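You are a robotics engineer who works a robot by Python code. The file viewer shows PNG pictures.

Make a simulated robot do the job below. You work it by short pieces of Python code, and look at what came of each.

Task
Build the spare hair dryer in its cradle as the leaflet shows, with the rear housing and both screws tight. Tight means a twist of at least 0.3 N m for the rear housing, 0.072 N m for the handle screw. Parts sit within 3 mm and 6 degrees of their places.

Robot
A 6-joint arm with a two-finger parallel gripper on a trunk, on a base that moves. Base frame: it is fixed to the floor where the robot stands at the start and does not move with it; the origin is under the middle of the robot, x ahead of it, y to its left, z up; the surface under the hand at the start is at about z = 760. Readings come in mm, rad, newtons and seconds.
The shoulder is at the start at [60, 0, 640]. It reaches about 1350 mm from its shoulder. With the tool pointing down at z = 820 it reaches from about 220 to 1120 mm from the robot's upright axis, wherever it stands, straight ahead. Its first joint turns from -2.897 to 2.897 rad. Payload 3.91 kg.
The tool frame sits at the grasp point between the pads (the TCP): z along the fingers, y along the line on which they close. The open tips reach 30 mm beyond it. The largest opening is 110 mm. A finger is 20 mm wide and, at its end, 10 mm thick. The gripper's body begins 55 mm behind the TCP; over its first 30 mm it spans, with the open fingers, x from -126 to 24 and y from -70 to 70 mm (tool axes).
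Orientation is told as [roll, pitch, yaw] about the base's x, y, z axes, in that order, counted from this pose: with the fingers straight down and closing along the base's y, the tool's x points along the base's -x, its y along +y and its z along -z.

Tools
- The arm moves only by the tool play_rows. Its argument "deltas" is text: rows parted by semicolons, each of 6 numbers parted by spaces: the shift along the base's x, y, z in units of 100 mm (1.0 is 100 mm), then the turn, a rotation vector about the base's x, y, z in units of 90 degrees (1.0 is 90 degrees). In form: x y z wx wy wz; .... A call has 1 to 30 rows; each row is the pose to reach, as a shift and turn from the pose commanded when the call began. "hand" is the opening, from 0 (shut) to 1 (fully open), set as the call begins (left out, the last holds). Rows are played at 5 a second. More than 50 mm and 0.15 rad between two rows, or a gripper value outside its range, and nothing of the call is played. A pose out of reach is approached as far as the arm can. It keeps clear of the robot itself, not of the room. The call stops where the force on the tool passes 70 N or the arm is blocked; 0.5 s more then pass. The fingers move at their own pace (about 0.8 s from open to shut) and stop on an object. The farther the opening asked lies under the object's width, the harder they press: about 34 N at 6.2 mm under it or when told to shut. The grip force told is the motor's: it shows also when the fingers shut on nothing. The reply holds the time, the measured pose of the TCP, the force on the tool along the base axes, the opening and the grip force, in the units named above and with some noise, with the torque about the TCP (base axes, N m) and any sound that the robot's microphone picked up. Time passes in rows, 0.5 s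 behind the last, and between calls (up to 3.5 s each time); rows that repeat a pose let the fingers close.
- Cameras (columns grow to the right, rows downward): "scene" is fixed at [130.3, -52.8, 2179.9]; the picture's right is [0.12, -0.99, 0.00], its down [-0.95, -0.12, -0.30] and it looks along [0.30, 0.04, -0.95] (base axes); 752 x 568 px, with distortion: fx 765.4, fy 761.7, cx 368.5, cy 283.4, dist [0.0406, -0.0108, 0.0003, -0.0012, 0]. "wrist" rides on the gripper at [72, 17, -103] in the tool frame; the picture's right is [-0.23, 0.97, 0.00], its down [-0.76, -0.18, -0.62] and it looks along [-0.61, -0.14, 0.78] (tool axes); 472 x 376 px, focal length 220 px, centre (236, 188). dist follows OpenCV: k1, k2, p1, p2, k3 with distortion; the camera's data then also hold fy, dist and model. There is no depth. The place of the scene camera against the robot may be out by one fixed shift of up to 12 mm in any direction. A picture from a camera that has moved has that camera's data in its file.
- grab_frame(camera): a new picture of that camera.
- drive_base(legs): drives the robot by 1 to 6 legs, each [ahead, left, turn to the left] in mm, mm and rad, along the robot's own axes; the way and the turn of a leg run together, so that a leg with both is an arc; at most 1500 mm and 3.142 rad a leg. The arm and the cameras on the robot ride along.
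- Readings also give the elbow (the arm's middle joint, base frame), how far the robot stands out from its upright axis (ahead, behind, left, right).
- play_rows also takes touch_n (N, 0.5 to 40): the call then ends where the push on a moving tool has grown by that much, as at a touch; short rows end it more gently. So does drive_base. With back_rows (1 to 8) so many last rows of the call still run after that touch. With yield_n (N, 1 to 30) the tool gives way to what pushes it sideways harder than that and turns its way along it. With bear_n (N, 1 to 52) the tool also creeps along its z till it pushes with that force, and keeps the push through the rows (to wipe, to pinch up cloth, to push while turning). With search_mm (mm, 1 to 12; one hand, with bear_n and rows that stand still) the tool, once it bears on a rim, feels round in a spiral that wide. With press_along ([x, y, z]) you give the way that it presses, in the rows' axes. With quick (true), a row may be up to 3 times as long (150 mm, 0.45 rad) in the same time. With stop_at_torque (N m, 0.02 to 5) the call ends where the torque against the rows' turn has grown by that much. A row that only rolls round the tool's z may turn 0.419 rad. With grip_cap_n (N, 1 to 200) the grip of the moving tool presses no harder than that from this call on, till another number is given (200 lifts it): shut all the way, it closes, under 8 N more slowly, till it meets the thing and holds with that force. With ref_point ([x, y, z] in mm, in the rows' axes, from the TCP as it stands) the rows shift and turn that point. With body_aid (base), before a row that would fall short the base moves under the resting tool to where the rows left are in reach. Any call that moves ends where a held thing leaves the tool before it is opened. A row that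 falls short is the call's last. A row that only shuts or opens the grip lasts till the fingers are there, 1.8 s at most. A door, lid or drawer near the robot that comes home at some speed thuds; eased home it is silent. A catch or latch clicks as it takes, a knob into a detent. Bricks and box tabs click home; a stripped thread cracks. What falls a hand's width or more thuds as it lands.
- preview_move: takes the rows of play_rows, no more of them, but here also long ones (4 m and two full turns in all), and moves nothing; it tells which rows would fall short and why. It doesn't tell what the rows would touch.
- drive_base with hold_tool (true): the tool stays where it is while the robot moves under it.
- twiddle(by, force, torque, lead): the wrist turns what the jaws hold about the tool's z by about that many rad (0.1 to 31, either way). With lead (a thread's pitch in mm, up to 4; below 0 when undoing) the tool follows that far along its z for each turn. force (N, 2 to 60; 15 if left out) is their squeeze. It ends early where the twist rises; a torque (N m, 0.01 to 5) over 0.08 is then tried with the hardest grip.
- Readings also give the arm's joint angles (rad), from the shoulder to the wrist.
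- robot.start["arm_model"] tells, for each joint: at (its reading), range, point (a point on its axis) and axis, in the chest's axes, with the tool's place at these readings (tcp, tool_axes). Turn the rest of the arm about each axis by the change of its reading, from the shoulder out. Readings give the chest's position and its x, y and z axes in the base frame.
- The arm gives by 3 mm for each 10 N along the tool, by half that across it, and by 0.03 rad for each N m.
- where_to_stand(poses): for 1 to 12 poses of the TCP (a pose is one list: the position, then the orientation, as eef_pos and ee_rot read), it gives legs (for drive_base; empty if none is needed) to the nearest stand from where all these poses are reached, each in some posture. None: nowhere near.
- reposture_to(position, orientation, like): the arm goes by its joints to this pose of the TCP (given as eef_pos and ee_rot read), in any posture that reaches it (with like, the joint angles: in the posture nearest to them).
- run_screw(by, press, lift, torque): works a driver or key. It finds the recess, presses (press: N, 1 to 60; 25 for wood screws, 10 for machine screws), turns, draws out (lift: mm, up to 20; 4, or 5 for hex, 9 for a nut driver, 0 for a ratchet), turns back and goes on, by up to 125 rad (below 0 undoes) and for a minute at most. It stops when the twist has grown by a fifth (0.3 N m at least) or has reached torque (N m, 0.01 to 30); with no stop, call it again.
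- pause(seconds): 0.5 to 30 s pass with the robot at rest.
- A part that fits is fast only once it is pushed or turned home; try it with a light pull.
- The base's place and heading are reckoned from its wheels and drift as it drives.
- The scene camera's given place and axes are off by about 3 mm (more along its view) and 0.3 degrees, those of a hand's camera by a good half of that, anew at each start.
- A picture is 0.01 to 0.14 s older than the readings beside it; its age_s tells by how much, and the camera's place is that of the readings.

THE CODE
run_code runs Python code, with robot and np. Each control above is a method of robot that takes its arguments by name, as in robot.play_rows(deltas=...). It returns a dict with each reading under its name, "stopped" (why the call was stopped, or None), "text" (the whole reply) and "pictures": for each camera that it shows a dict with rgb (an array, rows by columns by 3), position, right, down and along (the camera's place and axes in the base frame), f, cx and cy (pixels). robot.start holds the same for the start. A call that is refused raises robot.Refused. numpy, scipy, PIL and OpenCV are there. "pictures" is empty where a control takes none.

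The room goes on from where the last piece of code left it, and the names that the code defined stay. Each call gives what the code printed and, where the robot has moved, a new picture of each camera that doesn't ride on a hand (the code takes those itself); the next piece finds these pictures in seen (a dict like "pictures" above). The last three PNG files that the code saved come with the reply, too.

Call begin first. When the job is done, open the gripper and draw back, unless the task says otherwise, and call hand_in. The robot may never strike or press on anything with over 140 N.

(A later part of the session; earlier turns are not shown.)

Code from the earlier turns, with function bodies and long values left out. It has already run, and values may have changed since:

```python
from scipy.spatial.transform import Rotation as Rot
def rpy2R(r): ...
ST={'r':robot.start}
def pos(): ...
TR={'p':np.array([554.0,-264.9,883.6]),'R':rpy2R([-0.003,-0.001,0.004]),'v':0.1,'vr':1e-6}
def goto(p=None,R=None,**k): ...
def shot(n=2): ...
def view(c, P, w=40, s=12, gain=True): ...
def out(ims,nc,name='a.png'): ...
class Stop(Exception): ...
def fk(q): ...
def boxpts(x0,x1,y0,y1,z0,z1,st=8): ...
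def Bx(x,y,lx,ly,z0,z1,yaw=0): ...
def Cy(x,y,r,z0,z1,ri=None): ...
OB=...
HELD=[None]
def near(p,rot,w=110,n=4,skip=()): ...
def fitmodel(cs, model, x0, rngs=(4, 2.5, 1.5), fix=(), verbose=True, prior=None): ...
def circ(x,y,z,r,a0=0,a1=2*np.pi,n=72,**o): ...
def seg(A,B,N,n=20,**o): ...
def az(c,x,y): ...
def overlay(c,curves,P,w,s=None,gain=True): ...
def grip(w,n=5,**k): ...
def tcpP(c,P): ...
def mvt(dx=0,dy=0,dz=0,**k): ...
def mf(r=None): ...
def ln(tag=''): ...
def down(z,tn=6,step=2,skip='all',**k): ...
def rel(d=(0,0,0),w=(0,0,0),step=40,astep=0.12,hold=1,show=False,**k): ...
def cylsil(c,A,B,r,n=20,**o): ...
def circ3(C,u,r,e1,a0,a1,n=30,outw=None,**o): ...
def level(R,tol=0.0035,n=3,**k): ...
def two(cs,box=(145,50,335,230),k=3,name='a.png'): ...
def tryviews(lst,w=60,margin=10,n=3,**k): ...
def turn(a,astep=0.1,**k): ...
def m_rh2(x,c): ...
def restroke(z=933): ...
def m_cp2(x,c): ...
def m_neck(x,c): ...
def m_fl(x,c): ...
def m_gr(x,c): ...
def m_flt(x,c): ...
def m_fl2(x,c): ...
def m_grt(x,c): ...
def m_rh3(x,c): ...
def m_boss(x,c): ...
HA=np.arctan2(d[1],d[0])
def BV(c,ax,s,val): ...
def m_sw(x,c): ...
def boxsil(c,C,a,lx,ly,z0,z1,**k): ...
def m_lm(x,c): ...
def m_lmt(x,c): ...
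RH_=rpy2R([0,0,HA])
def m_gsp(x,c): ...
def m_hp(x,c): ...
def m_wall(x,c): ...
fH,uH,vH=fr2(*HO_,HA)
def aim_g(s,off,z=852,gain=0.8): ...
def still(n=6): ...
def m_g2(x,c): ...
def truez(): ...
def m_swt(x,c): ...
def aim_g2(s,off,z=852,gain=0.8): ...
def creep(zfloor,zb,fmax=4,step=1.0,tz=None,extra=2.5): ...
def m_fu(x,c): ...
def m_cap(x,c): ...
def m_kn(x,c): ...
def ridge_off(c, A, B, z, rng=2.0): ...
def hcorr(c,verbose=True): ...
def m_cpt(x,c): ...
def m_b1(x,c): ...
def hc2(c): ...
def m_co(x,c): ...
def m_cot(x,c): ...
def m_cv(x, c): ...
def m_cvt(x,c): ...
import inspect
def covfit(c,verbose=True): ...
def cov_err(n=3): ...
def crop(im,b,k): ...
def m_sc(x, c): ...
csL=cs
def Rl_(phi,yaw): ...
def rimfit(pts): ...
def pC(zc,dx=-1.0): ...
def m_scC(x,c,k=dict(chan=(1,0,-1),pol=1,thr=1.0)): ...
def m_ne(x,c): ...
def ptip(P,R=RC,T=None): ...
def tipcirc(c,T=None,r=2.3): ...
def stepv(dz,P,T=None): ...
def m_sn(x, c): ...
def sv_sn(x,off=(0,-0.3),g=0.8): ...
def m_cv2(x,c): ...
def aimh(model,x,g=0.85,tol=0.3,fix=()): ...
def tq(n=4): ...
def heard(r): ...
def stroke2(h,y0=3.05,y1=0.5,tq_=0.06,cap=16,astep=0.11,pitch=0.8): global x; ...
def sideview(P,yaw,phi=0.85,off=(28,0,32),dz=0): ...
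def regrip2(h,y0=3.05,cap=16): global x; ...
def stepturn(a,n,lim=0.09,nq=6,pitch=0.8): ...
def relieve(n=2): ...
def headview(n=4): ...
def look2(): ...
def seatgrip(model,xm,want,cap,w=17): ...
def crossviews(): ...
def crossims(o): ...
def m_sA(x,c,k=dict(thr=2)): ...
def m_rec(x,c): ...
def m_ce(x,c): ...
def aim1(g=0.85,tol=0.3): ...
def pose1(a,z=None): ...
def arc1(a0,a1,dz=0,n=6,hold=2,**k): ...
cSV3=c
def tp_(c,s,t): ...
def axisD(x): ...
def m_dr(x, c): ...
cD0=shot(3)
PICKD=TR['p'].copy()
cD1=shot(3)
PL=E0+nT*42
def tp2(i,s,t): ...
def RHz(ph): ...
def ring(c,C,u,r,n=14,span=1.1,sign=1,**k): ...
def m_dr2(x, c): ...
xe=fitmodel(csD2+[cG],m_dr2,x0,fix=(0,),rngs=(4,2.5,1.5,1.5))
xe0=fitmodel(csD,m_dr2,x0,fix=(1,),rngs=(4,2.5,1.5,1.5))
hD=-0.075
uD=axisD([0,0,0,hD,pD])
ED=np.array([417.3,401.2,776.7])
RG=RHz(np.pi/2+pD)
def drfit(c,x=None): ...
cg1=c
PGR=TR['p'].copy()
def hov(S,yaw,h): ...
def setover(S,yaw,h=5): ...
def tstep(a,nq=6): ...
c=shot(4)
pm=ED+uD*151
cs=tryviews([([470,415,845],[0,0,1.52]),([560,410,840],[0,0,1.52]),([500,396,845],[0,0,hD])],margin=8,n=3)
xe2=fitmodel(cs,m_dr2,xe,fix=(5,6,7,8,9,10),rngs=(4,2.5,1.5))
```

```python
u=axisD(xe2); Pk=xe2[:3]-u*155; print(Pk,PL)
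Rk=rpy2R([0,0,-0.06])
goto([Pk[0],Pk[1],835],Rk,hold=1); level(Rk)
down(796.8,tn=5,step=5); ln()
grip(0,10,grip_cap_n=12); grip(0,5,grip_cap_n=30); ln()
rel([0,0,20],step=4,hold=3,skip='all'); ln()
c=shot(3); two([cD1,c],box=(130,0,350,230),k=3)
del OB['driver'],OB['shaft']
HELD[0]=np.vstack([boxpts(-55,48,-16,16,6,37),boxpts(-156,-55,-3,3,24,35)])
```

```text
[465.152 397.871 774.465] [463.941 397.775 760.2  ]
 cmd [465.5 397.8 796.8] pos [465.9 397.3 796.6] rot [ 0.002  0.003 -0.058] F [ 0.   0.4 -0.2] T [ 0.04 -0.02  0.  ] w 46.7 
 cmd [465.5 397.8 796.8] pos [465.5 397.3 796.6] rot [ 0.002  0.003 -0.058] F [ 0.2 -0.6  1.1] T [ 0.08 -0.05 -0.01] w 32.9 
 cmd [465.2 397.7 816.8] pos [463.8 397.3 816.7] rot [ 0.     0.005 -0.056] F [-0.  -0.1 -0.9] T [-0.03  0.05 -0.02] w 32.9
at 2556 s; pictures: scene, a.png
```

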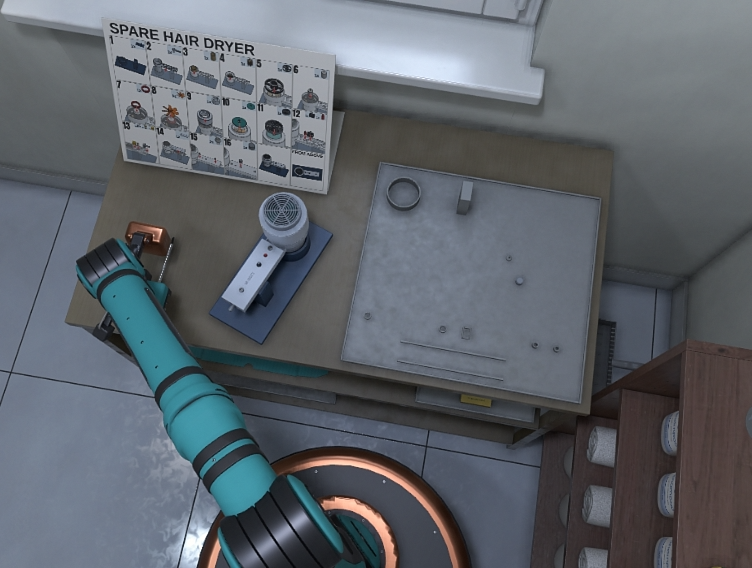

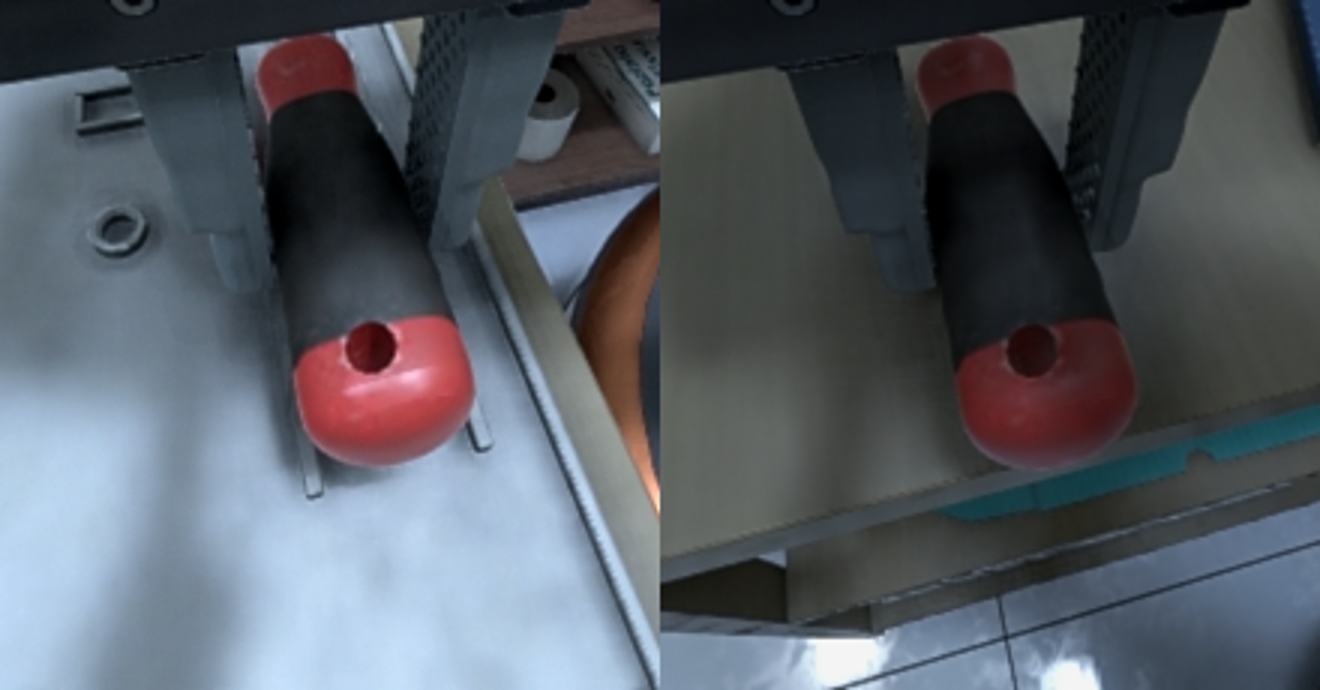

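```python
goto([465,398,1010],Rk,hold=0)
goto([420,100,1020],[0,0,-0.8],hold=0)
RD2=rpy2R([0,0,-1.628])
goto([PICKD[0],PICKD[1],1000],RD2,hold=0)
goto([PICKD[0],PICKD[1],815],RD2,step=25,hold=2); level(RD2); ln()
down(806,tn=3,step=2)
for i in range(10):
    rel([0,0,-0.8],hold=1,skip='all',free=False); f=still(3); print('z %.1f read %.1f'%(TR['p'][2],pos()[2]),f.round(1))
    if f[2]<-0.3: break
c0=shot(2)
grip(0,4,grip_cap_n=4); grip(44,6); ln(); HELD[0]=None
rel([0,0,45],step=10,hold=1,skip='all'); c1=shot(2)
pm=xe0[:3]-axisD(xe0)*151; OB['driver']=Bx(pm[0],pm[1],104,34,760,799,xe0[3]); pm=xe0[:3]-axisD(xe0)*51; OB['shaft']=Bx(pm[0],pm[1],104,6,760,782,xe0[3])
two([cD0,c0,c1],box=(130,0,350,230),k=2)
```

```text
cmd [ 451.4 -119.7  815. ] pos [ 452.  -119.8  815.2] rot [-0.002  0.    -1.629] F [ 0.2 -0.  -1.5] T [0.02 0.02 0.  ] w 32.9 
z 805.4 read 805.1 [0.2 0.1 1.1]
z 804.6 read 804.8 [-0.3  0.1  0.9]
z 803.8 read 803.9 [0.  0.  1.1]
z 803.0 read 802.8 [0.1 0.2 0.3]
z 802.2 read 802.8 [0.2 0.2 0.5]
z 801.4 read 802.8 [ 0.6 -2.7 -2.7]
 cmd [ 451.5 -120.1  801.4] pos [ 449.4 -118.8  802.6] rot [ 0.002  0.    -1.629] F [-0.1  0.2  0.5] T [-0.01  0.02  0.02] w 44.5
at 2578 s; pictures: scene, a.png
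```

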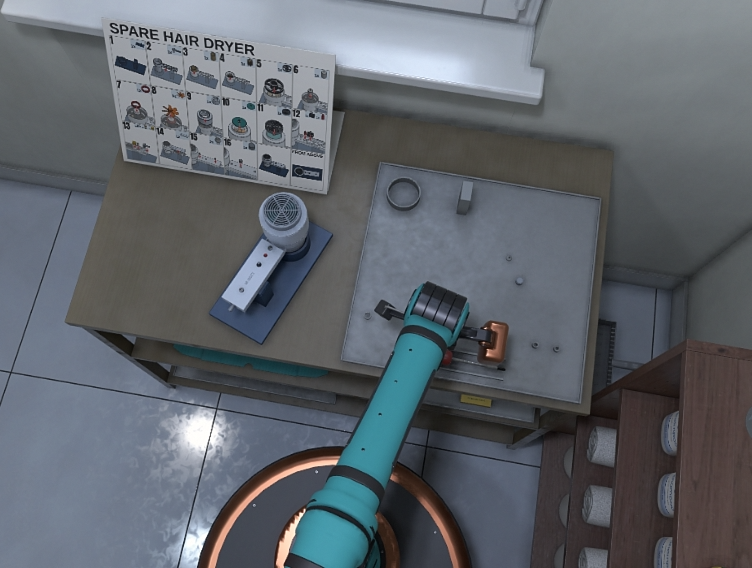

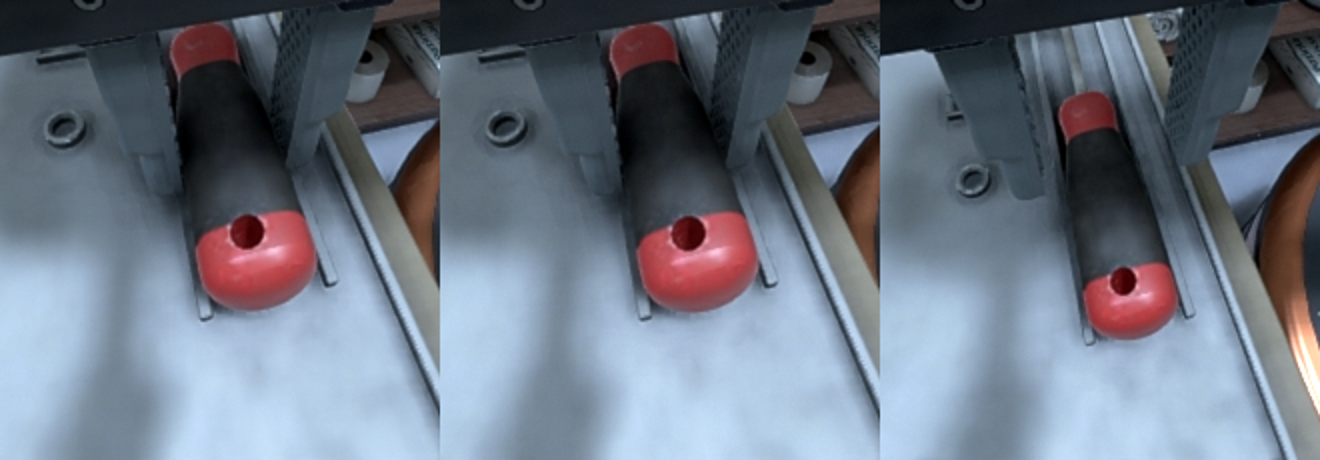

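```python
KN=np.array([617.9,-287.8,777.])
goto(TR['p']+[0,0,30],hold=0)
goto([KN[0],KN[1],870],[0,0,-0.8],hold=0)
grip(30,2)
cs=tryviews([([KN[0],KN[1],818],[0,0,-1.4]),([KN[0],KN[1],818],[0,0,0.1])],margin=6,n=5,step=20)
csK=cs
out([view(c,KN-[0,0,5],30,14) for c in csL+cs],4)
```

```text
at 2589 s; pictures: scene, a.png
```

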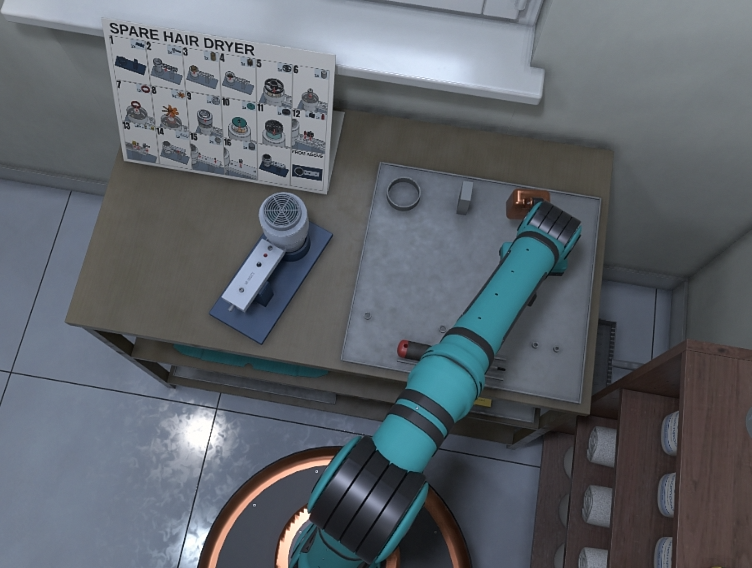

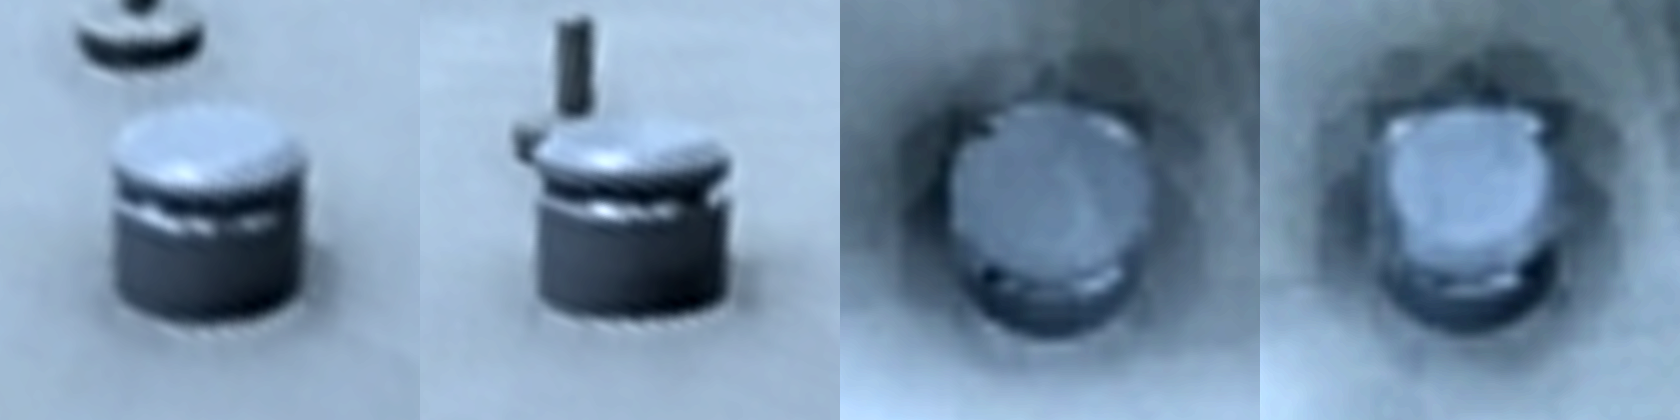

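```python
def m_kn2(x,c):
    a=az(c,x[0],x[1]); return [circ(x[0],x[1],x[2],x[4],a+2.0,a+4.35,n=16,pol=1,thr=4),circ(x[0],x[1],x[2]+x[3],x[4]-0.2,a-1.1,a+1.2,n=14,thr=3)]+cylsil(c,[x[0],x[1],x[2]+0.5],[x[0],x[1],x[2]+6],x[4],5,pol=1,thr=4)
xk=fitmodel(csL+csK,m_kn2,[617.9,-287.8,766,10,6.9],rngs=(3,2,1.5))
ims=[overlay(c,m_kn2(xk,c),KN-[0,0,5],30,14) for c in csL+csK]
RK_=rpy2R([0,0,0.1])
goto([xk[0],xk[1],810],RK_,hold=2,margin=1); level(RK_)
def svk(g=0.8):
    c=shot(4); x=fitmodel([c],m_kn2,xk,fix=(2,3,4),rngs=(3,1.5),verbose=False); e=tcpP(c,x[:3]); d=e[:2]-[0,-0.3]; print('knob bottom in tool',e.round(2))
    if np.linalg.norm(d)>3: raise Stop('far')
    if g and np.linalg.norm(d)>0.4: mvt(d[0]*g,d[1]*g,0,skip='all',hold=2)
    return c,x,e
svk(); down(xk[2]+32.5,tn=4,step=2); svk(); c,x,e=svk(0)
ims.append(overlay(c,m_kn2(x,c),KN-[0,0,5],30,14)); out(ims,5)
```

```text
fit [ 618.01  -287.661  765.916    8.64     7.049] n [30, 34, 30, 30] mad [0.48, 0.28, 0.37, 0.18]
knob bottom in tool [-0.54 -0.29 43.97]
knob bottom in tool [-0.21  0.05 32.56]
knob bottom in tool [-0.12 -0.03 32.65]
at 2593 s; pictures: scene
```

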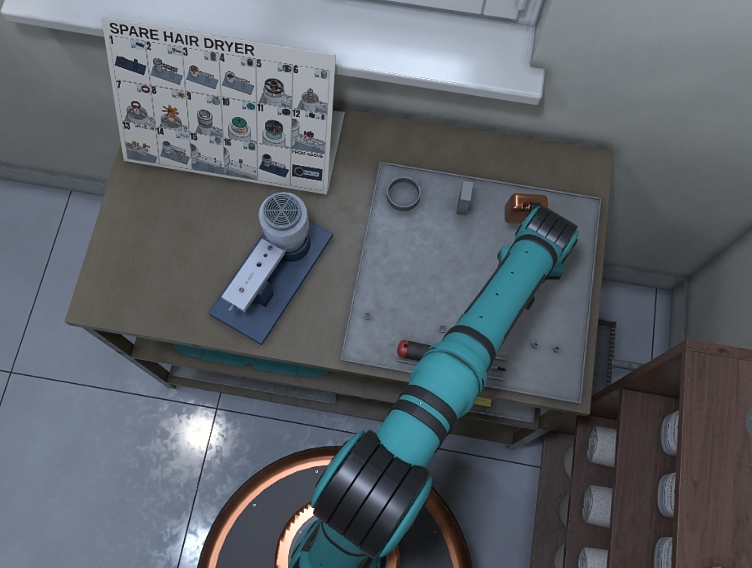

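```python
c0=c; eK=e
grip(0,12,grip_cap_n=7); ln(); grip(0,5,grip_cap_n=25); ln()
c1=shot(4)
rel([0,0,15],step=3,hold=2,skip='all'); ln(); c2=shot(4); del OB['knob']
def kv(c): 
    P=c['tp']+c['tR']@eK; return overlay(c,m_kn2([*P,xk[3],xk[4]],c),c['tp']+c['tR']@np.array([0,0,28.]),30,14)
out([kv(c) for c in (c0,c1,c2)],3)
```

```text
cmd [ 618.3 -287.4  798.5] pos [ 617.6 -288.5  798.7] rot [0.006 0.001 0.098] F [0.1 0.2 0.2] T [0.03 0.   0.03] w 13.4 
 cmd [ 618.3 -287.4  798.5] pos [ 617.4 -287.4  799.6] rot [-0.001  0.     0.098] F [-0.1  0.2  0.3] T [ 0.03  0.   -0.01] w 13.0 
 cmd [ 618.3 -287.4  813.5] pos [ 618.2 -287.3  813.1] rot [-0.001  0.     0.098] F [-0.1 -0.   0.1] T [-0.02 -0.02 -0.01] w 13.0
at 2600 s; pictures: scene, a.png
```

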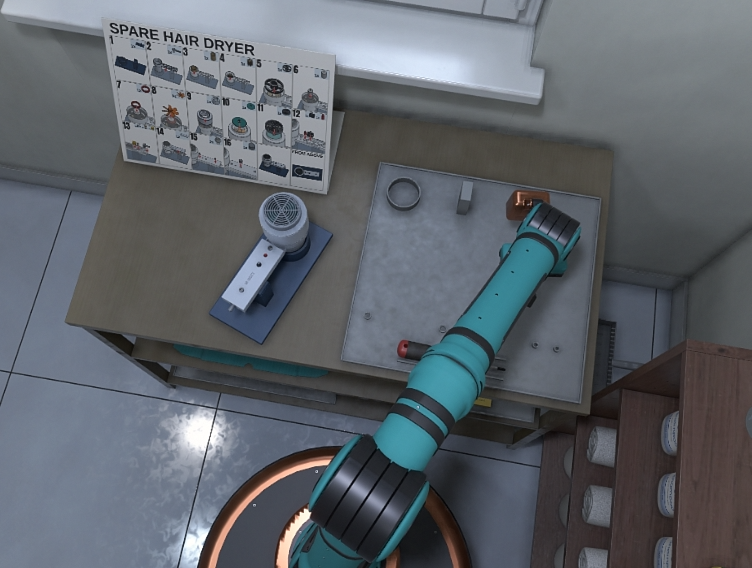

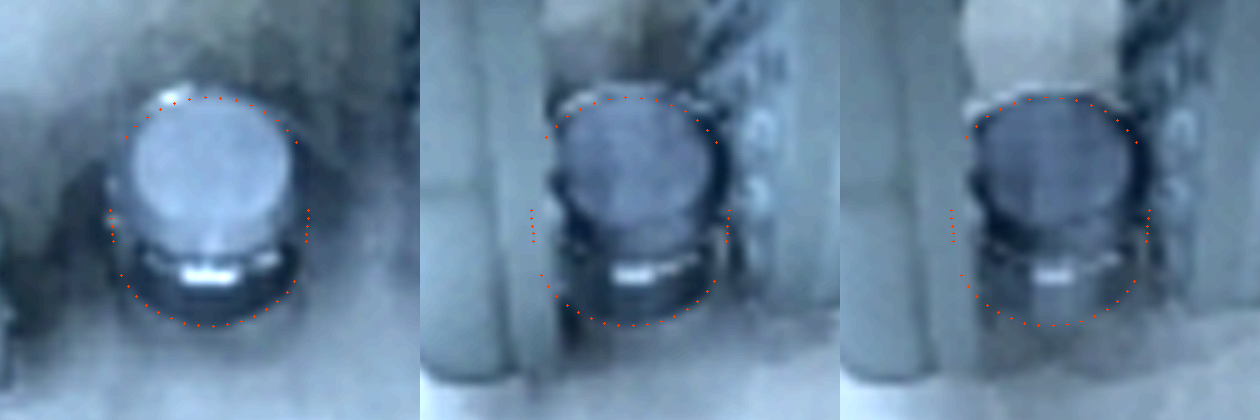

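```python
TIP=np.array([-0.1,-0.25,32.6]); HELD[0]=boxpts(-7,7,-7,7,21,32.6)
goto([610,-280,900],RK_,hold=0)
goto([540,-60,1010],[0,0,1.0],hold=0)
goto([520,170,1010],[0,0,2.2],hold=0)
goto(fH(112,0,990),RH_,hold=0)
goto(fH(112,0,917),RH_,step=20,hold=2,margin=3); level(RH_); ln()
def m_cv3(x,c,stem=True):
    # origin: stem hole centre on the cover's top
    R=Rot.from_euler('z',x[3]).as_matrix(); C=np.array(x[:3]); f=lambda s,t: C+R[:,0]*s+R[:,1]*t
    o=[circ3(f(-21,0),R[:,2],3.1,R[:,0],0,6,n=16,pol=1,thr=8),seg(f(-40,23.6),f(80,23.6),R[:,1],40,pol=-1,thr=5),seg(f(-40,-23.6),f(80,-23.6),-R[:,1],40,pol=-1,thr=5)]
    if stem: o+=[circ3(C,R[:,2],4.2,R[:,0],0,6,n=16,pol=1,thr=8)]
    return o
xs0=np.array([*fH(89.5,0,869.7),HA])
c=shot(5); cK1=c; xs=fitmodel([c],m_cv3,xs0,rngs=(3,2,1.5))
def m_st(x,c): return [circ(x[0],x[1],x[2],2.5,n=16,thr=4)]
st=fitmodel([c],m_st,[xs[0],xs[1],xs[2]+8],fix=(2,),rngs=(2,1.2)); print('stem rel hole s,t',(st-xs[:3])@uH,(st-xs[:3])@vH)
out([overlay(c,m_cv3(xs,c),xs[:3],80),overlay(c,m_cv3(xs,c)+m_st(st,c),xs[:3]+[0,0,3],20),view(cSV3,fH(89.5,0,873),20,24)],3)
```

```text
cmd [534.7 205.3 916.8] pos [533.6 205.2 916. ] rot [-0.001  0.002  2.722] F [0.  0.1 0.3] T [0.02 0.02 0.03] w 13.0 
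fit [554.777 196.809 869.332   2.725] n [79] mad [0.11]
fit [555.705 196.263 877.332] n [15] mad [0.28]
stem rel hole s,t -1.0694656405683354 0.12149980874420409
at 2610 s; pictures: scene, a.png
```

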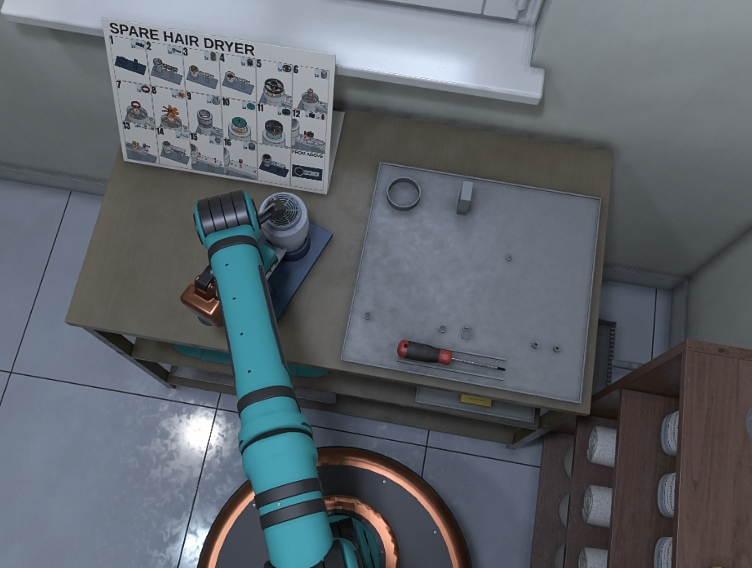

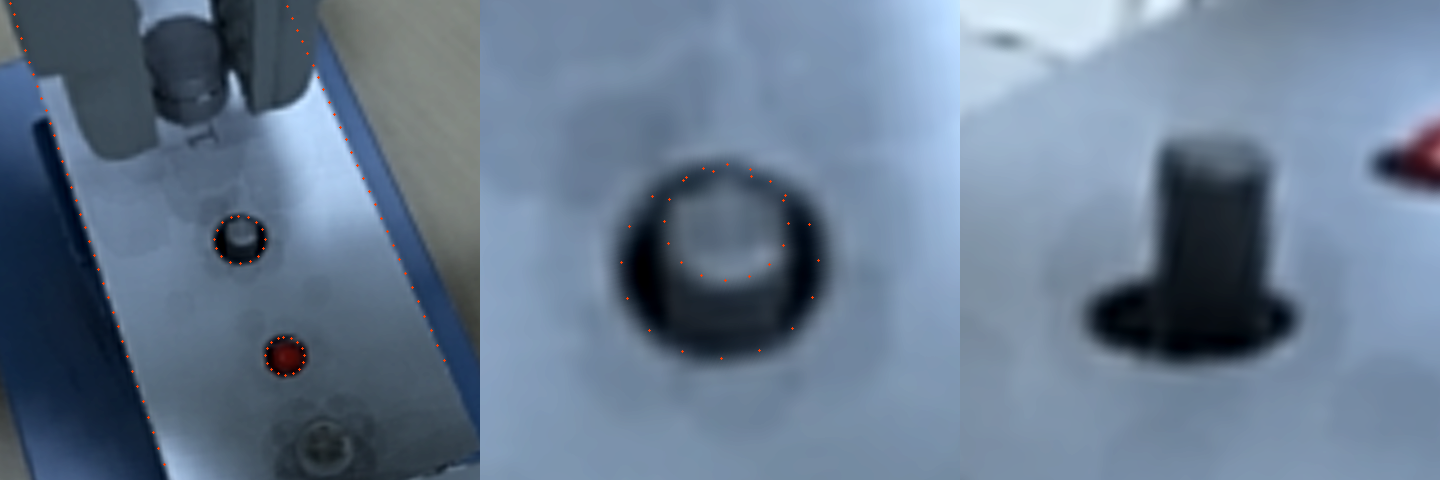

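```python
mK=lambda x,c: m_cv3(x,c,False)
def aimk(g=0.8,tol=0.3):
    c=shot(3); x=fitmodel([c],mK,xs,rngs=(3,2,1.5),verbose=False); P=x[:3]-uH*1.0+vH*0.1; e=tcpP(c,P); d=e[:2]-TIP[:2]
    print('stem-knob',d.round(2),'knob bottom above cover %.2f'%(e[2]-TIP[2]))
    if np.linalg.norm(d)>3: raise Stop('far')
    if g and np.linalg.norm(d)>tol: mvt(d[0]*g,d[1]*g,0,skip='all',hold=2)
    return c,x,d
Pst=xs[:3]-uH*1.0+vH*0.1
goto([Pst[0],Pst[1],915],RH_,step=8,hold=1,skip='all')
goto([Pst[0],Pst[1],911.5],RH_,step=2,hold=2,skip='all'); level(RH_)
for i in range(4):
    c,x,d=aimk()
    if np.linalg.norm(d)<=0.3: break
ims=[]
for i in range(12):
    r0=rel([0,0,-0.8],hold=1,skip='all',free=False); f=still(4); print('z %.1f F tool'%TR['p'][2],f.round(1),heard(r0),heard(ST['r']),end=' '); c,x,d=aimk(g=0)
    if f[2]<-3 or np.linalg.norm(f[:2])>4: break
out([overlay(c,mK(x,c),x[:3],80),view(c,x[:3]+[0,0,6],24,20)],2)
```

```text
stem-knob [ 0.24 -0.03] knob bottom above cover 10.37
z 910.9 F tool [-0.3  0.   0.1] [] [] stem-knob [0.66 0.57] knob bottom above cover 9.20
z 910.1 F tool [-0.1  0.2  0.1] [] [] stem-knob [0.66 0.6 ] knob bottom above cover 9.21
z 909.3 F tool [ 0.1  0.  -0. ] [] [] stem-knob [0.89 0.89] knob bottom above cover 8.05
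z 908.5 F tool [ 0.   0.  -0.2] [] [] stem-knob [0.55 0.36] knob bottom above cover 6.80
z 907.7 F tool [0.1 0.1 0.1] [] [] stem-knob [0.7  0.27] knob bottom above cover 5.68
z 906.9 F tool [0.2 0.2 0.1] [] [] stem-knob [0.97 0.61] knob bottom above cover 5.46
z 906.1 F tool [ 0.2 -0.1 -0.1] [] [] stem-knob [0.68 0.07] knob bottom above cover 4.30
z 905.3 F tool [ 0.   0.2 -0.3] [] [] stem-knob [0.64 0.04] knob bottom above cover 4.39
z 904.5 F tool [ 0.3 -0.1  0. ] [] [] stem-knob [ 0.45 -0.47] knob bottom above cover 3.08
z 903.7 F tool [ 0.3  0.  -0. ] [] [] stem-knob [ 0.8  -0.18] knob bottom above cover 3.01
z 902.9 F tool [-0.  -0.1  0.1] [] [] stem-knob [-0.21  0.2 ] knob bottom above cover 1.65
z 902.1 F tool [ 0.5 -0.3 -1.6] [] [] stem-knob [0.92 0.04] knob bottom above cover 0.78
at 2630 s; pictures: scene, a.png
```

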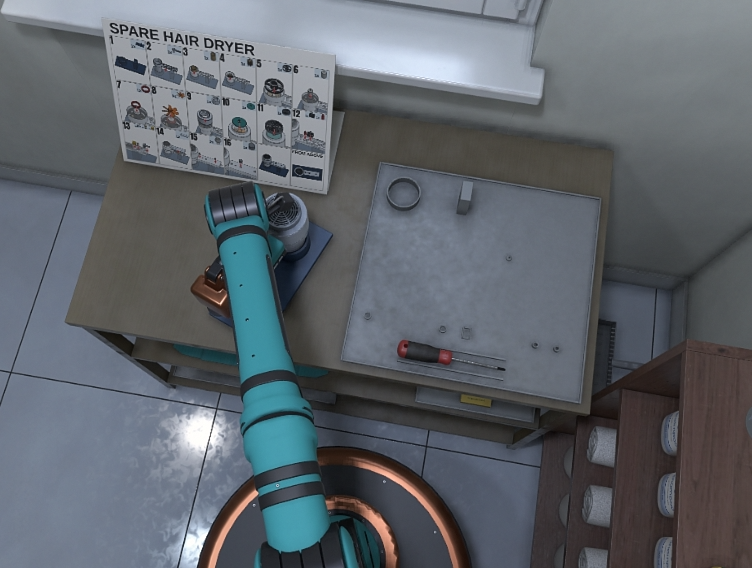

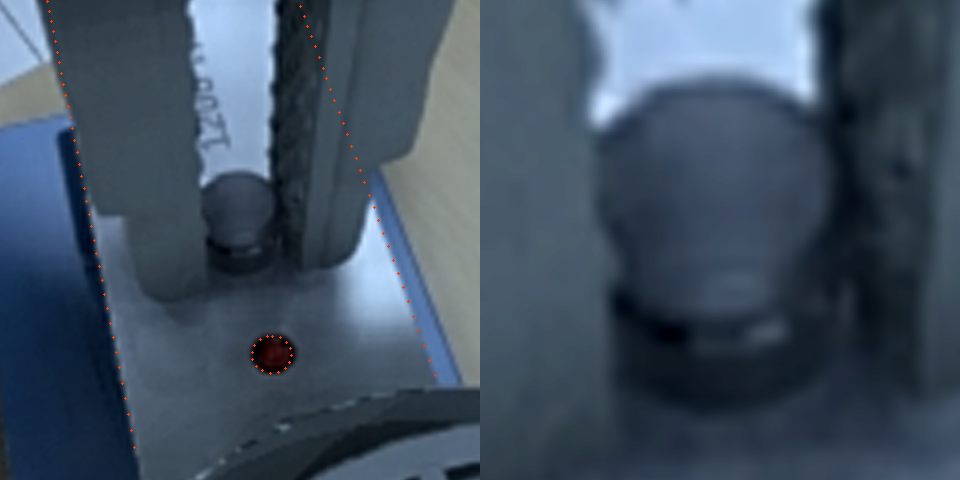

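```python
for i in range(8):
    r0=rel([0,0,-0.8],hold=1,skip='all',free=False); f=still(4); print('z %.1f read %.1f F tool'%(TR['p'][2],pos()[2]),f.round(1),heard(r0),heard(ST['r']))
    if f[2]<-12 or np.linalg.norm(f[:2])>5: break
c,x,d=aimk(g=0); cK2=c
zt=pos()[2]
rel([0,0,zt-0.6-TR['p'][2]],hold=2,skip='all',free=False); ln()
for i in range(4):
    r0=rel([0,0,0.6],hold=1,skip='all',free=False); f=still(4); print('z %.1f read %.1f F tool'%(TR['p'][2],pos()[2]),f.round(1),heard(r0),heard(ST['r']))
    if f[2]>1.8: break
c,x,d=aimk(g=0)
```

```text
z 901.3 read 901.8 F tool [ 0.5  0.2 -1.4] [] []
z 900.5 read 901.8 F tool [ 1.   1.  -3.1] [] []
z 899.7 read 901.8 F tool [-1.3  1.3 -5.7] [] []
z 898.9 read 901.8 F tool [-1.4 -1.7 -8.4] [] []
z 898.1 read 901.8 F tool [ -1.2  -1.5 -10.5] ['heard: snap'] []
z 897.3 read 901.8 F tool [ -1.4  -1.9 -13.3] [] []
stem-knob [0.54 0.28] knob bottom above cover 0.82
 cmd [555.6 196.2 901.2] pos [556.  196.8 903.4] rot [ 0.003 -0.002  2.722] F [-1.6 -0.6  6.5] T [-0.04  0.11 -0.05] w 13.0 
z 901.8 read 903.5 F tool [ 0.7  0.5 -3.3] [] []
z 902.4 read 903.6 F tool [ 1.  -0.5 -2.9] [] []
z 903.0 read 903.6 F tool [ 0.9  0.3 -3.4] [] []
z 903.6 read 903.7 F tool [ 0.1 -0.4 -1.2] [] []
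stem-knob [0.64 0.1 ] knob bottom above cover 1.57
at 2645 s; pictures: scene
```

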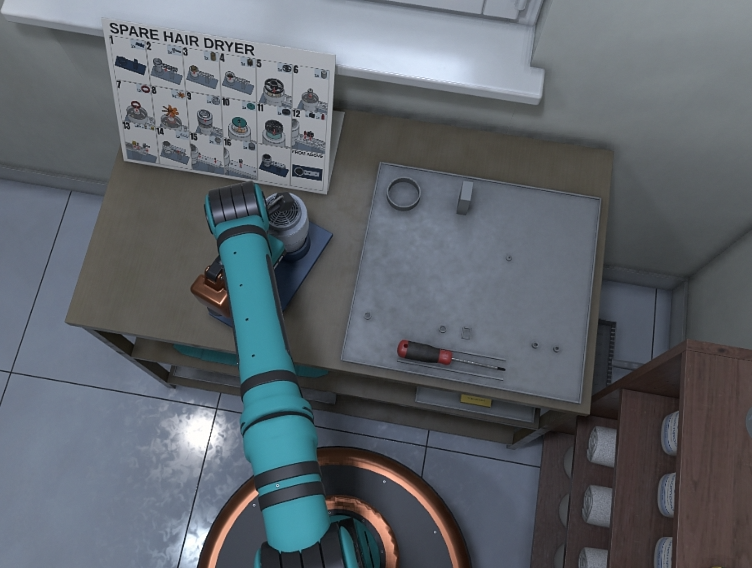

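```python
for i in range(4):
    r0=rel([0,0,0.5],hold=1,skip='all',free=False); f=still(4); print('z %.1f read %.1f F tool'%(TR['p'][2],pos()[2]),f.round(1),heard(r0),heard(ST['r']))
    if f[2]>1.4: break
c,x,d=aimk(g=0)
rel([0,0,-1.0],hold=2,skip='all',free=False); ln()
grip(28,6); ln(); HELD[0]=None
rel([0,0,25],step=6,hold=1,skip='all',free=False)
pk=fH(88.6,0,0); OB['knobon']=Cy(pk[0],pk[1],7,869,882)
goto(fH(120,0,935),RH_,hold=2,margin=3); cF1=shot(5)
goto(fH(140,0,975),RH_,hold=0)
goto(fH(140,0,975),[0,0,0.5],hold=0)
v=[]
for P,off in ((fH(75,0,874),(28,-35,48)),(fH(125,0,874),(28,-5,48))):
    p,R=sideview(P,0.6,phi=0.95,off=off); print(p,near(p,R,28,2))
    goto([p[0]-5,p[1],960],R,hold=0)
    goto(p,R,step=15,hold=2,margin=8); v.append(shot(6))
    goto([p[0]-5,p[1],960],R,hold=0)
goto([p[0]-5,p[1],980],[0,0,0.6],hold=0)
out([view(v[0],fH(72,0,872),60,10),view(v[1],fH(125,0,868),120,5)],2)
out([view(cF1,fH(95,0,872),120,5)],1,'b.png')
```

```text
z 904.1 read 903.9 F tool [ 0.1 -0.2  0.1] [] []
z 904.6 read 906.3 F tool [0.7 0.4 0.1] [] []
z 905.1 read 905.2 F tool [1.1 0.1 0.2] [] []
z 905.6 read 906.0 F tool [ 0.1  0.2 -0.1] [] []
stem-knob [-0.01  0.9 ] knob bottom above cover 3.60
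 cmd [555.6 196.2 904.6] pos [555.2 197.5 905.3] rot [ 0.    -0.001  2.723] F [ 0.1  0.1 -0.3] T [ 0.02  0.   -0.04] w 13.0 
 cmd [555.6 196.2 904.6] pos [555.1 197.9 905.1] rot [ 0.002 -0.002  2.723] F [-0.  -0.2 -0.2] T [0.03 0.01 0.01] w 28.0 
[530.076 206.311 924.696] [('knobon', 17.1, [10, -19, 30]), ('stem', 22.1, [10, -24, 30])]
[501.328 201.867 924.696] [('screw2', 24.9, [10, 14, 30]), ('knobon', 25.7, [10, -24, 30])]
at 2670 s; pictures: scene, a.png, b.png
```

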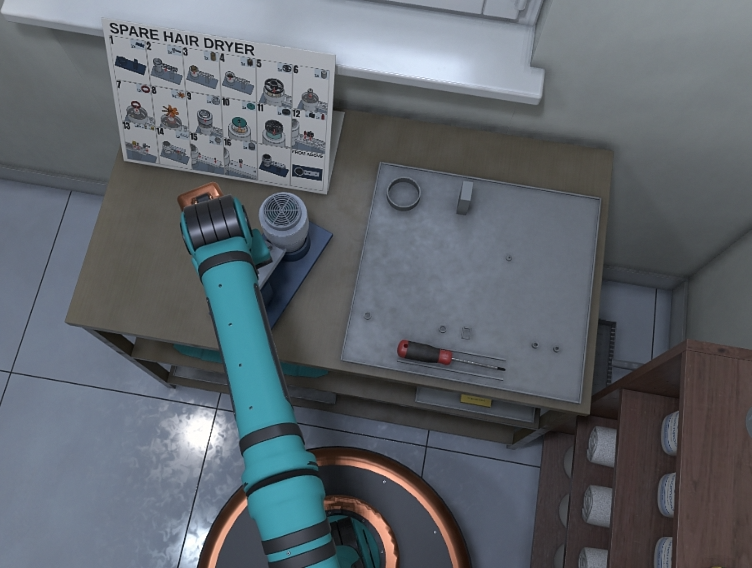

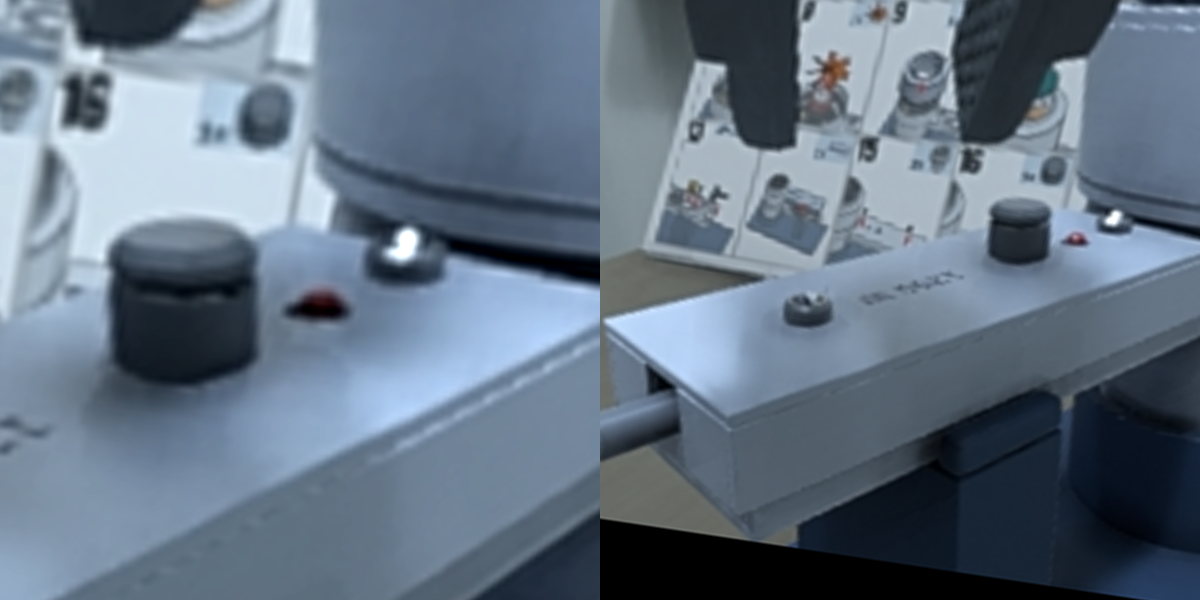

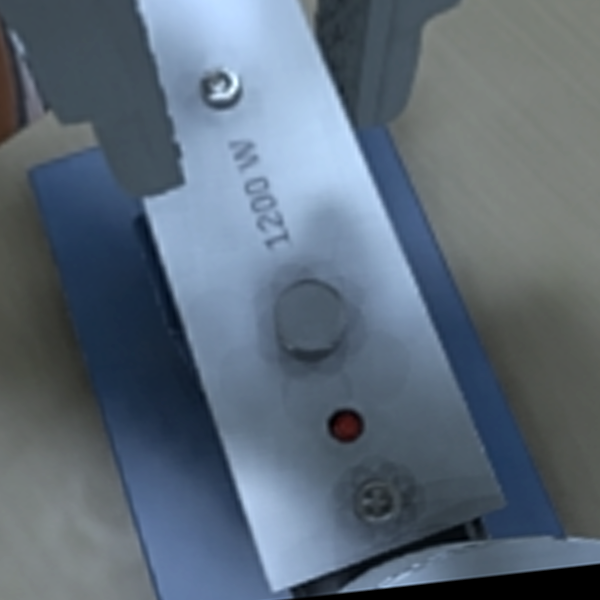

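```python
def shiftcam(c,d):
    k=dict(c); k['position']=np.array(c['position'])-d; return k
def m_cvF(x,c):
    R=Rot.from_euler('z',x[3]).as_matrix(); C=np.array(x[:3]); f=lambda s,t: C+R[:,0]*s+R[:,1]*t
    return [circ3(f(-21,0),R[:,2],3.1,R[:,0],0,6,n=16,pol=1,thr=8),seg(f(-40,23.6),f(80,23.6),R[:,1],40,thr=4),seg(f(-40,-23.6),f(80,-23.6),-R[:,1],40,thr=4),seg(f(85.43,-22),f(85.43,22),R[:,0],20,thr=4)]
cs=[]
for c in v+[cF1]:
    x=fitmodel([c],m_cvF,xs,fix=(3,),rngs=(3,2,1.5)); cs.append(shiftcam(c,x[:3]-xs[:3]))
def m_kn3(x,c):
    a=az(c,x[0],x[1]); return [circ(x[0],x[1],x[2],x[4],a+2.0,a+4.35,n=16,pol=1,thr=3)]+cylsil(c,[x[0],x[1],x[2]+0.5],[x[0],x[1],x[2]+6],x[4],5,pol=1,thr=4)
xk2=fitmodel(cs,m_kn3,[*Pst[:2],xs[2]+0.8,8.64,7.0],fix=(3,4),rngs=(3,2,1.5)); d=xk2[:3]-xs[:3]; print('knob s,t,z rel. hole',d@uH,d@vH,d[2])
out([overlay(c,m_kn3(xk2,c)+m_cvF(xs,c)+[circ(xk2[0],xk2[1],xk2[2]+11.2,5.5,n=16)],xs[:3]+[0,0,5],60) for c in cs],3)
```

```text
fit [554.216 196.254 870.295   2.725] n [104] mad [0.21]
fit [554.718 197.144 869.33    2.725] n [113] mad [0.11]
fit [555.398 196.154 869.97    2.725] n [81] mad [0.09]
fit [555.149 196.512 870.474   8.64    7.   ] n [26, 26, 25] mad [0.26, 0.3, 0.21]
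knob s,t,z rel. hole -0.4602732574768964 0.12005448833565206 1.1415514171342238
at 2670 s; pictures: a.png
```

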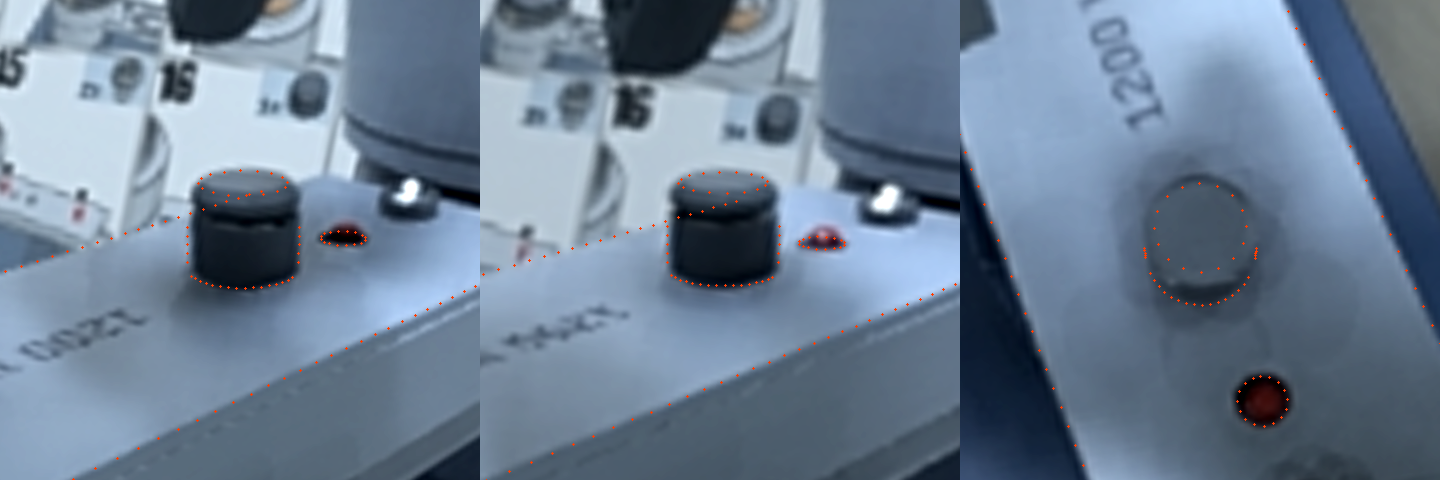

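```python
goto(fH(130,0,975),[0,0,1.6],hold=0)
goto(fH(110,0,975),RH_,hold=0)
grip(0,6,grip_cap_n=10)
goto([xk2[0],xk2[1],930],RH_,step=20,hold=0,margin=3)
goto([xk2[0],xk2[1],915.5],RH_,step=5,hold=2,skip='all',touch_n=4); level(RH_); ln()
for i in range(14):
    r0=rel([0,0,-0.8],hold=1,skip='all',free=False); f=still(4); print('z %.1f read %.1f F tool'%(TR['p'][2],pos()[2]),f.round(1),heard(r0),heard(ST['r']))
    if f[2]<-12.5 or np.linalg.norm(f[:2])>5: break
r0=rel([0,0,20],step=3,hold=1,skip='all',free=False); print(heard(r0)); ln()
```

```text
cmd [555.1 196.4 915.4] pos [554.  195.4 914.9] rot [ 0.007 -0.001  2.722] F [-0.1  0.2 -0. ] T [-0.02  0.04  0.02] w 0.0 
z 914.6 read 915.7 F tool [ 0.2 -0.2  0.1] [] []
z 913.8 read 912.7 F tool [ 0.1 -0.2 -0.1] [] []
z 913.0 read 912.7 F tool [ 0.3 -0.2 -0.2] [] []
z 912.2 read 912.8 F tool [ 0.1  0.2 -1.4] [] []
z 911.4 read 912.7 F tool [-0.5 -0.5 -3.4] [] []
z 910.6 read 912.4 F tool [-1.1  1.  -5.7] [] []
z 909.8 read 912.4 F tool [-0.5  0.7 -5.3] [] []
z 909.0 read 912.3 F tool [-0.   0.6 -8.1] [] []
z 908.2 read 912.3 F tool [  0.3   0.7 -10.4] [] []
z 907.4 read 912.2 F tool [ -1.   -1.  -13.3] [] []
[]
 cmd [555.1 196.4 927.4] pos [556.4 197.5 926.8] rot [0.005 0.    2.722] F [-0.5 -0.5  1. ] T [-0.02  0.03 -0.02] w 0.0
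at 2699 s; pictures: scene
```

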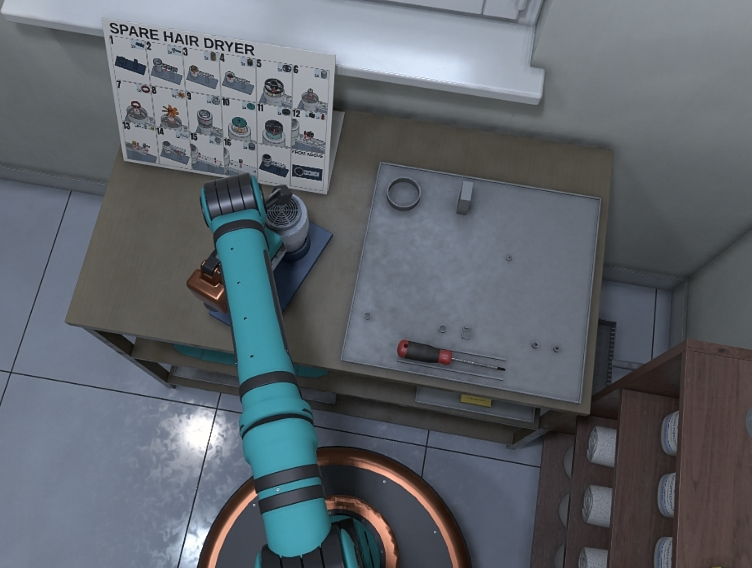

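```python
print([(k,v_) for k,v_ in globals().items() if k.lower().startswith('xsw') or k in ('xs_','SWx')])
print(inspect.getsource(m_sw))
grip(26,4)
goto([xk2[0],xk2[1],915],RH_,step=5,hold=1,skip='all'); level(RH_)
down(904,tn=4,step=2); 
for i in range(2):
    c=shot(3); x=fitmodel([c],mK,xs,rngs=(3,2,1.5),verbose=False); e=tcpP(c,x[:3]-uH*0.5+vH*0.1); print(e.round(2))
    d=e[:2]-TIP[:2]
    if np.linalg.norm(d)>2.5: raise Stop('far')
    if np.linalg.norm(d)>0.4: mvt(d[0]*0.8,d[1]*0.8,0,skip='all',hold=2,free=False)
    else: break
grip(0,10,grip_cap_n=7); grip(0,4,grip_cap_n=22); ln()
def hgt():
    c=shot(2); x=fitmodel([c],mK,xs,rngs=(3,2,1.5),verbose=False); return tcpP(c,x[:3])[2]
h0=hgt(); z0=TR['p'][2]
for i in range(10):
    r0=rel([0,0,0.6],hold=1,skip='all',free=False); f=still(5); print('up %.1f seen %.1f F tool'%(TR['p'][2]-z0,hgt()-h0),f.round(1),heard(r0),heard(ST['r']))
    if f[2]>1.5: break
```

```text
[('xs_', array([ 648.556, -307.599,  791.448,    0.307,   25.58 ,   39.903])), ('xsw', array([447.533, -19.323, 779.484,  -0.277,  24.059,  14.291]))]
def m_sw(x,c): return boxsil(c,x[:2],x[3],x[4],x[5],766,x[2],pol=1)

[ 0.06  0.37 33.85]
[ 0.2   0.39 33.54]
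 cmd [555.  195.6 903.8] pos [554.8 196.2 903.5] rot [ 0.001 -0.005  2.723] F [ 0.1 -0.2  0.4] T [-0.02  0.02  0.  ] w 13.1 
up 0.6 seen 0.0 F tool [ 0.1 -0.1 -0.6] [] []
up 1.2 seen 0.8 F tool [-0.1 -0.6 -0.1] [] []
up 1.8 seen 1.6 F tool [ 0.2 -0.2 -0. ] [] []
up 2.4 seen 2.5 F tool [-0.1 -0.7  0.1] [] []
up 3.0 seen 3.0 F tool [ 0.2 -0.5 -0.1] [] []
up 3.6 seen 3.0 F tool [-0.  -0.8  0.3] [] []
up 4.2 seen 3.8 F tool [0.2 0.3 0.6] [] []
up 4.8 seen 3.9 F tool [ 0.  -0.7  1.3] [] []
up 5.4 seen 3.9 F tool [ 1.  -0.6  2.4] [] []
at 2725 s; pictures: scene
```

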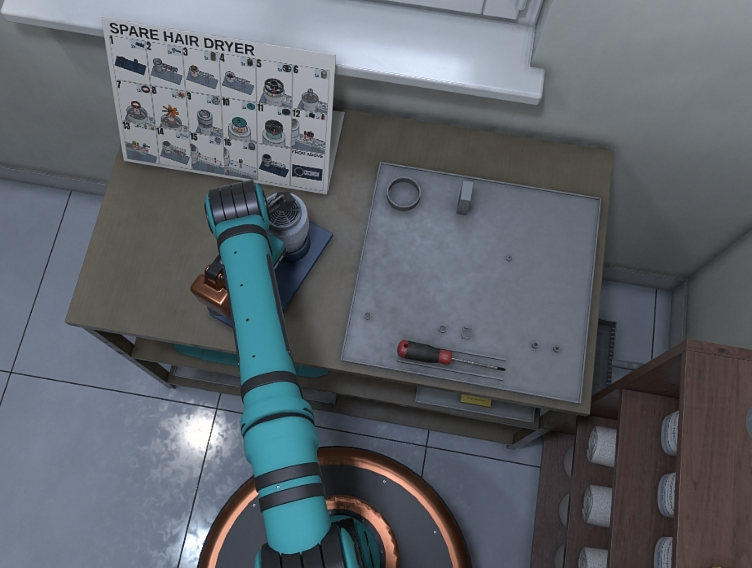

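```python
for i in range(14):
    r0=rel([0,0,-0.8],hold=1,skip='all',free=False); f=still(4); print('up %.1f seen %.1f F tool'%(TR['p'][2]-z0,hgt()-h0),f.round(1),heard(r0),heard(ST['r']))
    if f[2]<-4 or np.linalg.norm(f[:2])>5: break
rel([0,0,0.9],hold=2,skip='all',free=False); ln()
grip(28,6); ln()
rel([0,0,25],step=6,hold=1,skip='all',free=False)
goto(fH(120,0,935),RH_,hold=2,margin=3); cF1=shot(5)
goto(fH(140,0,975),RH_,hold=0)
goto(fH(140,0,975),[0,0,0.5],hold=0)
v=[]
for P,off in ((fH(75,0,874),(28,-35,48)),(fH(125,0,874),(28,-5,48))):
    p,R=sideview(P,0.6,phi=0.95,off=off)
    goto([p[0]-5,p[1],960],R,hold=0)
    goto(p,R,step=15,hold=2,margin=8); v.append(shot(6))
    goto([p[0]-5,p[1],960],R,hold=0)
goto([p[0]-5,p[1],980],[0,0,0.6],hold=0)
cs=[]
for c in v+[cF1]:
    x=fitmodel([c],m_cvF,xs,fix=(3,),rngs=(3,2,1.5)); cs.append(shiftcam(c,x[:3]-xs[:3]))
xk3=fitmodel(cs,m_kn3,[*Pst[:2],xs[2]+0.8,8.64,7.0],fix=(3,4),rngs=(3,2,1.5)); d=xk3[:3]-xs[:3]; print('knob s,t,z rel. hole',d@uH,d@vH,d[2])
out([view(v[0],fH(72,0,872),60,10),view(v[1],fH(125,0,868),120,5)],2)
```

```text
up 4.6 seen 3.9 F tool [-0.4 -0.   1.4] [] []
up 3.8 seen 3.9 F tool [-0.3 -0.1  1.5] [] []
up 3.0 seen 3.6 F tool [ 0.1 -0.7  0. ] [] []
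up 2.2 seen 2.3 F tool [-0.2 -0.3 -0.3] [] []
up 1.4 seen 1.9 F tool [ 0.1 -0.2  0. ] [] []
up 0.6 seen 0.8 F tool [-0.   0.2  0.2] [] []
up -0.2 seen 0.5 F tool [ 0.1 -0.1  0.1] [] []
up -1.0 seen 0.0 F tool [-0.4 -1.  -2.3] [] []
up -1.8 seen 0.1 F tool [-2.2 -1.  -5.9] [] []
 cmd [555.  195.6 902.9] pos [555.5 194.9 903.8] rot [-0.002 -0.005  2.723] F [-0.5  2.1  3.6] T [0.11 0.01 0.  ] w 13.1 
 cmd [555.  195.6 902.9] pos [555.5 194.7 903.7] rot [ 0.003 -0.006  2.723] F [0.2 0.2 0.3] T [-0.01 -0.01  0.  ] w 28.2 
fit [554.887 195.817 869.417   2.725] n [114] mad [0.2]
fit [555.203 195.743 869.585   2.725] n [114] mad [0.11]
fit [554.502 195.413 868.77    2.725] n [80] mad [0.19]
fit [555.43  196.327 870.46    8.64    7.   ] n [26, 26, 23] mad [0.39, 0.4, 0.09]
knob s,t,z rel. hole -0.7918579724097281 0.17505388915217795 1.1273476520714212
at 2758 s; pictures: scene, a.png
```

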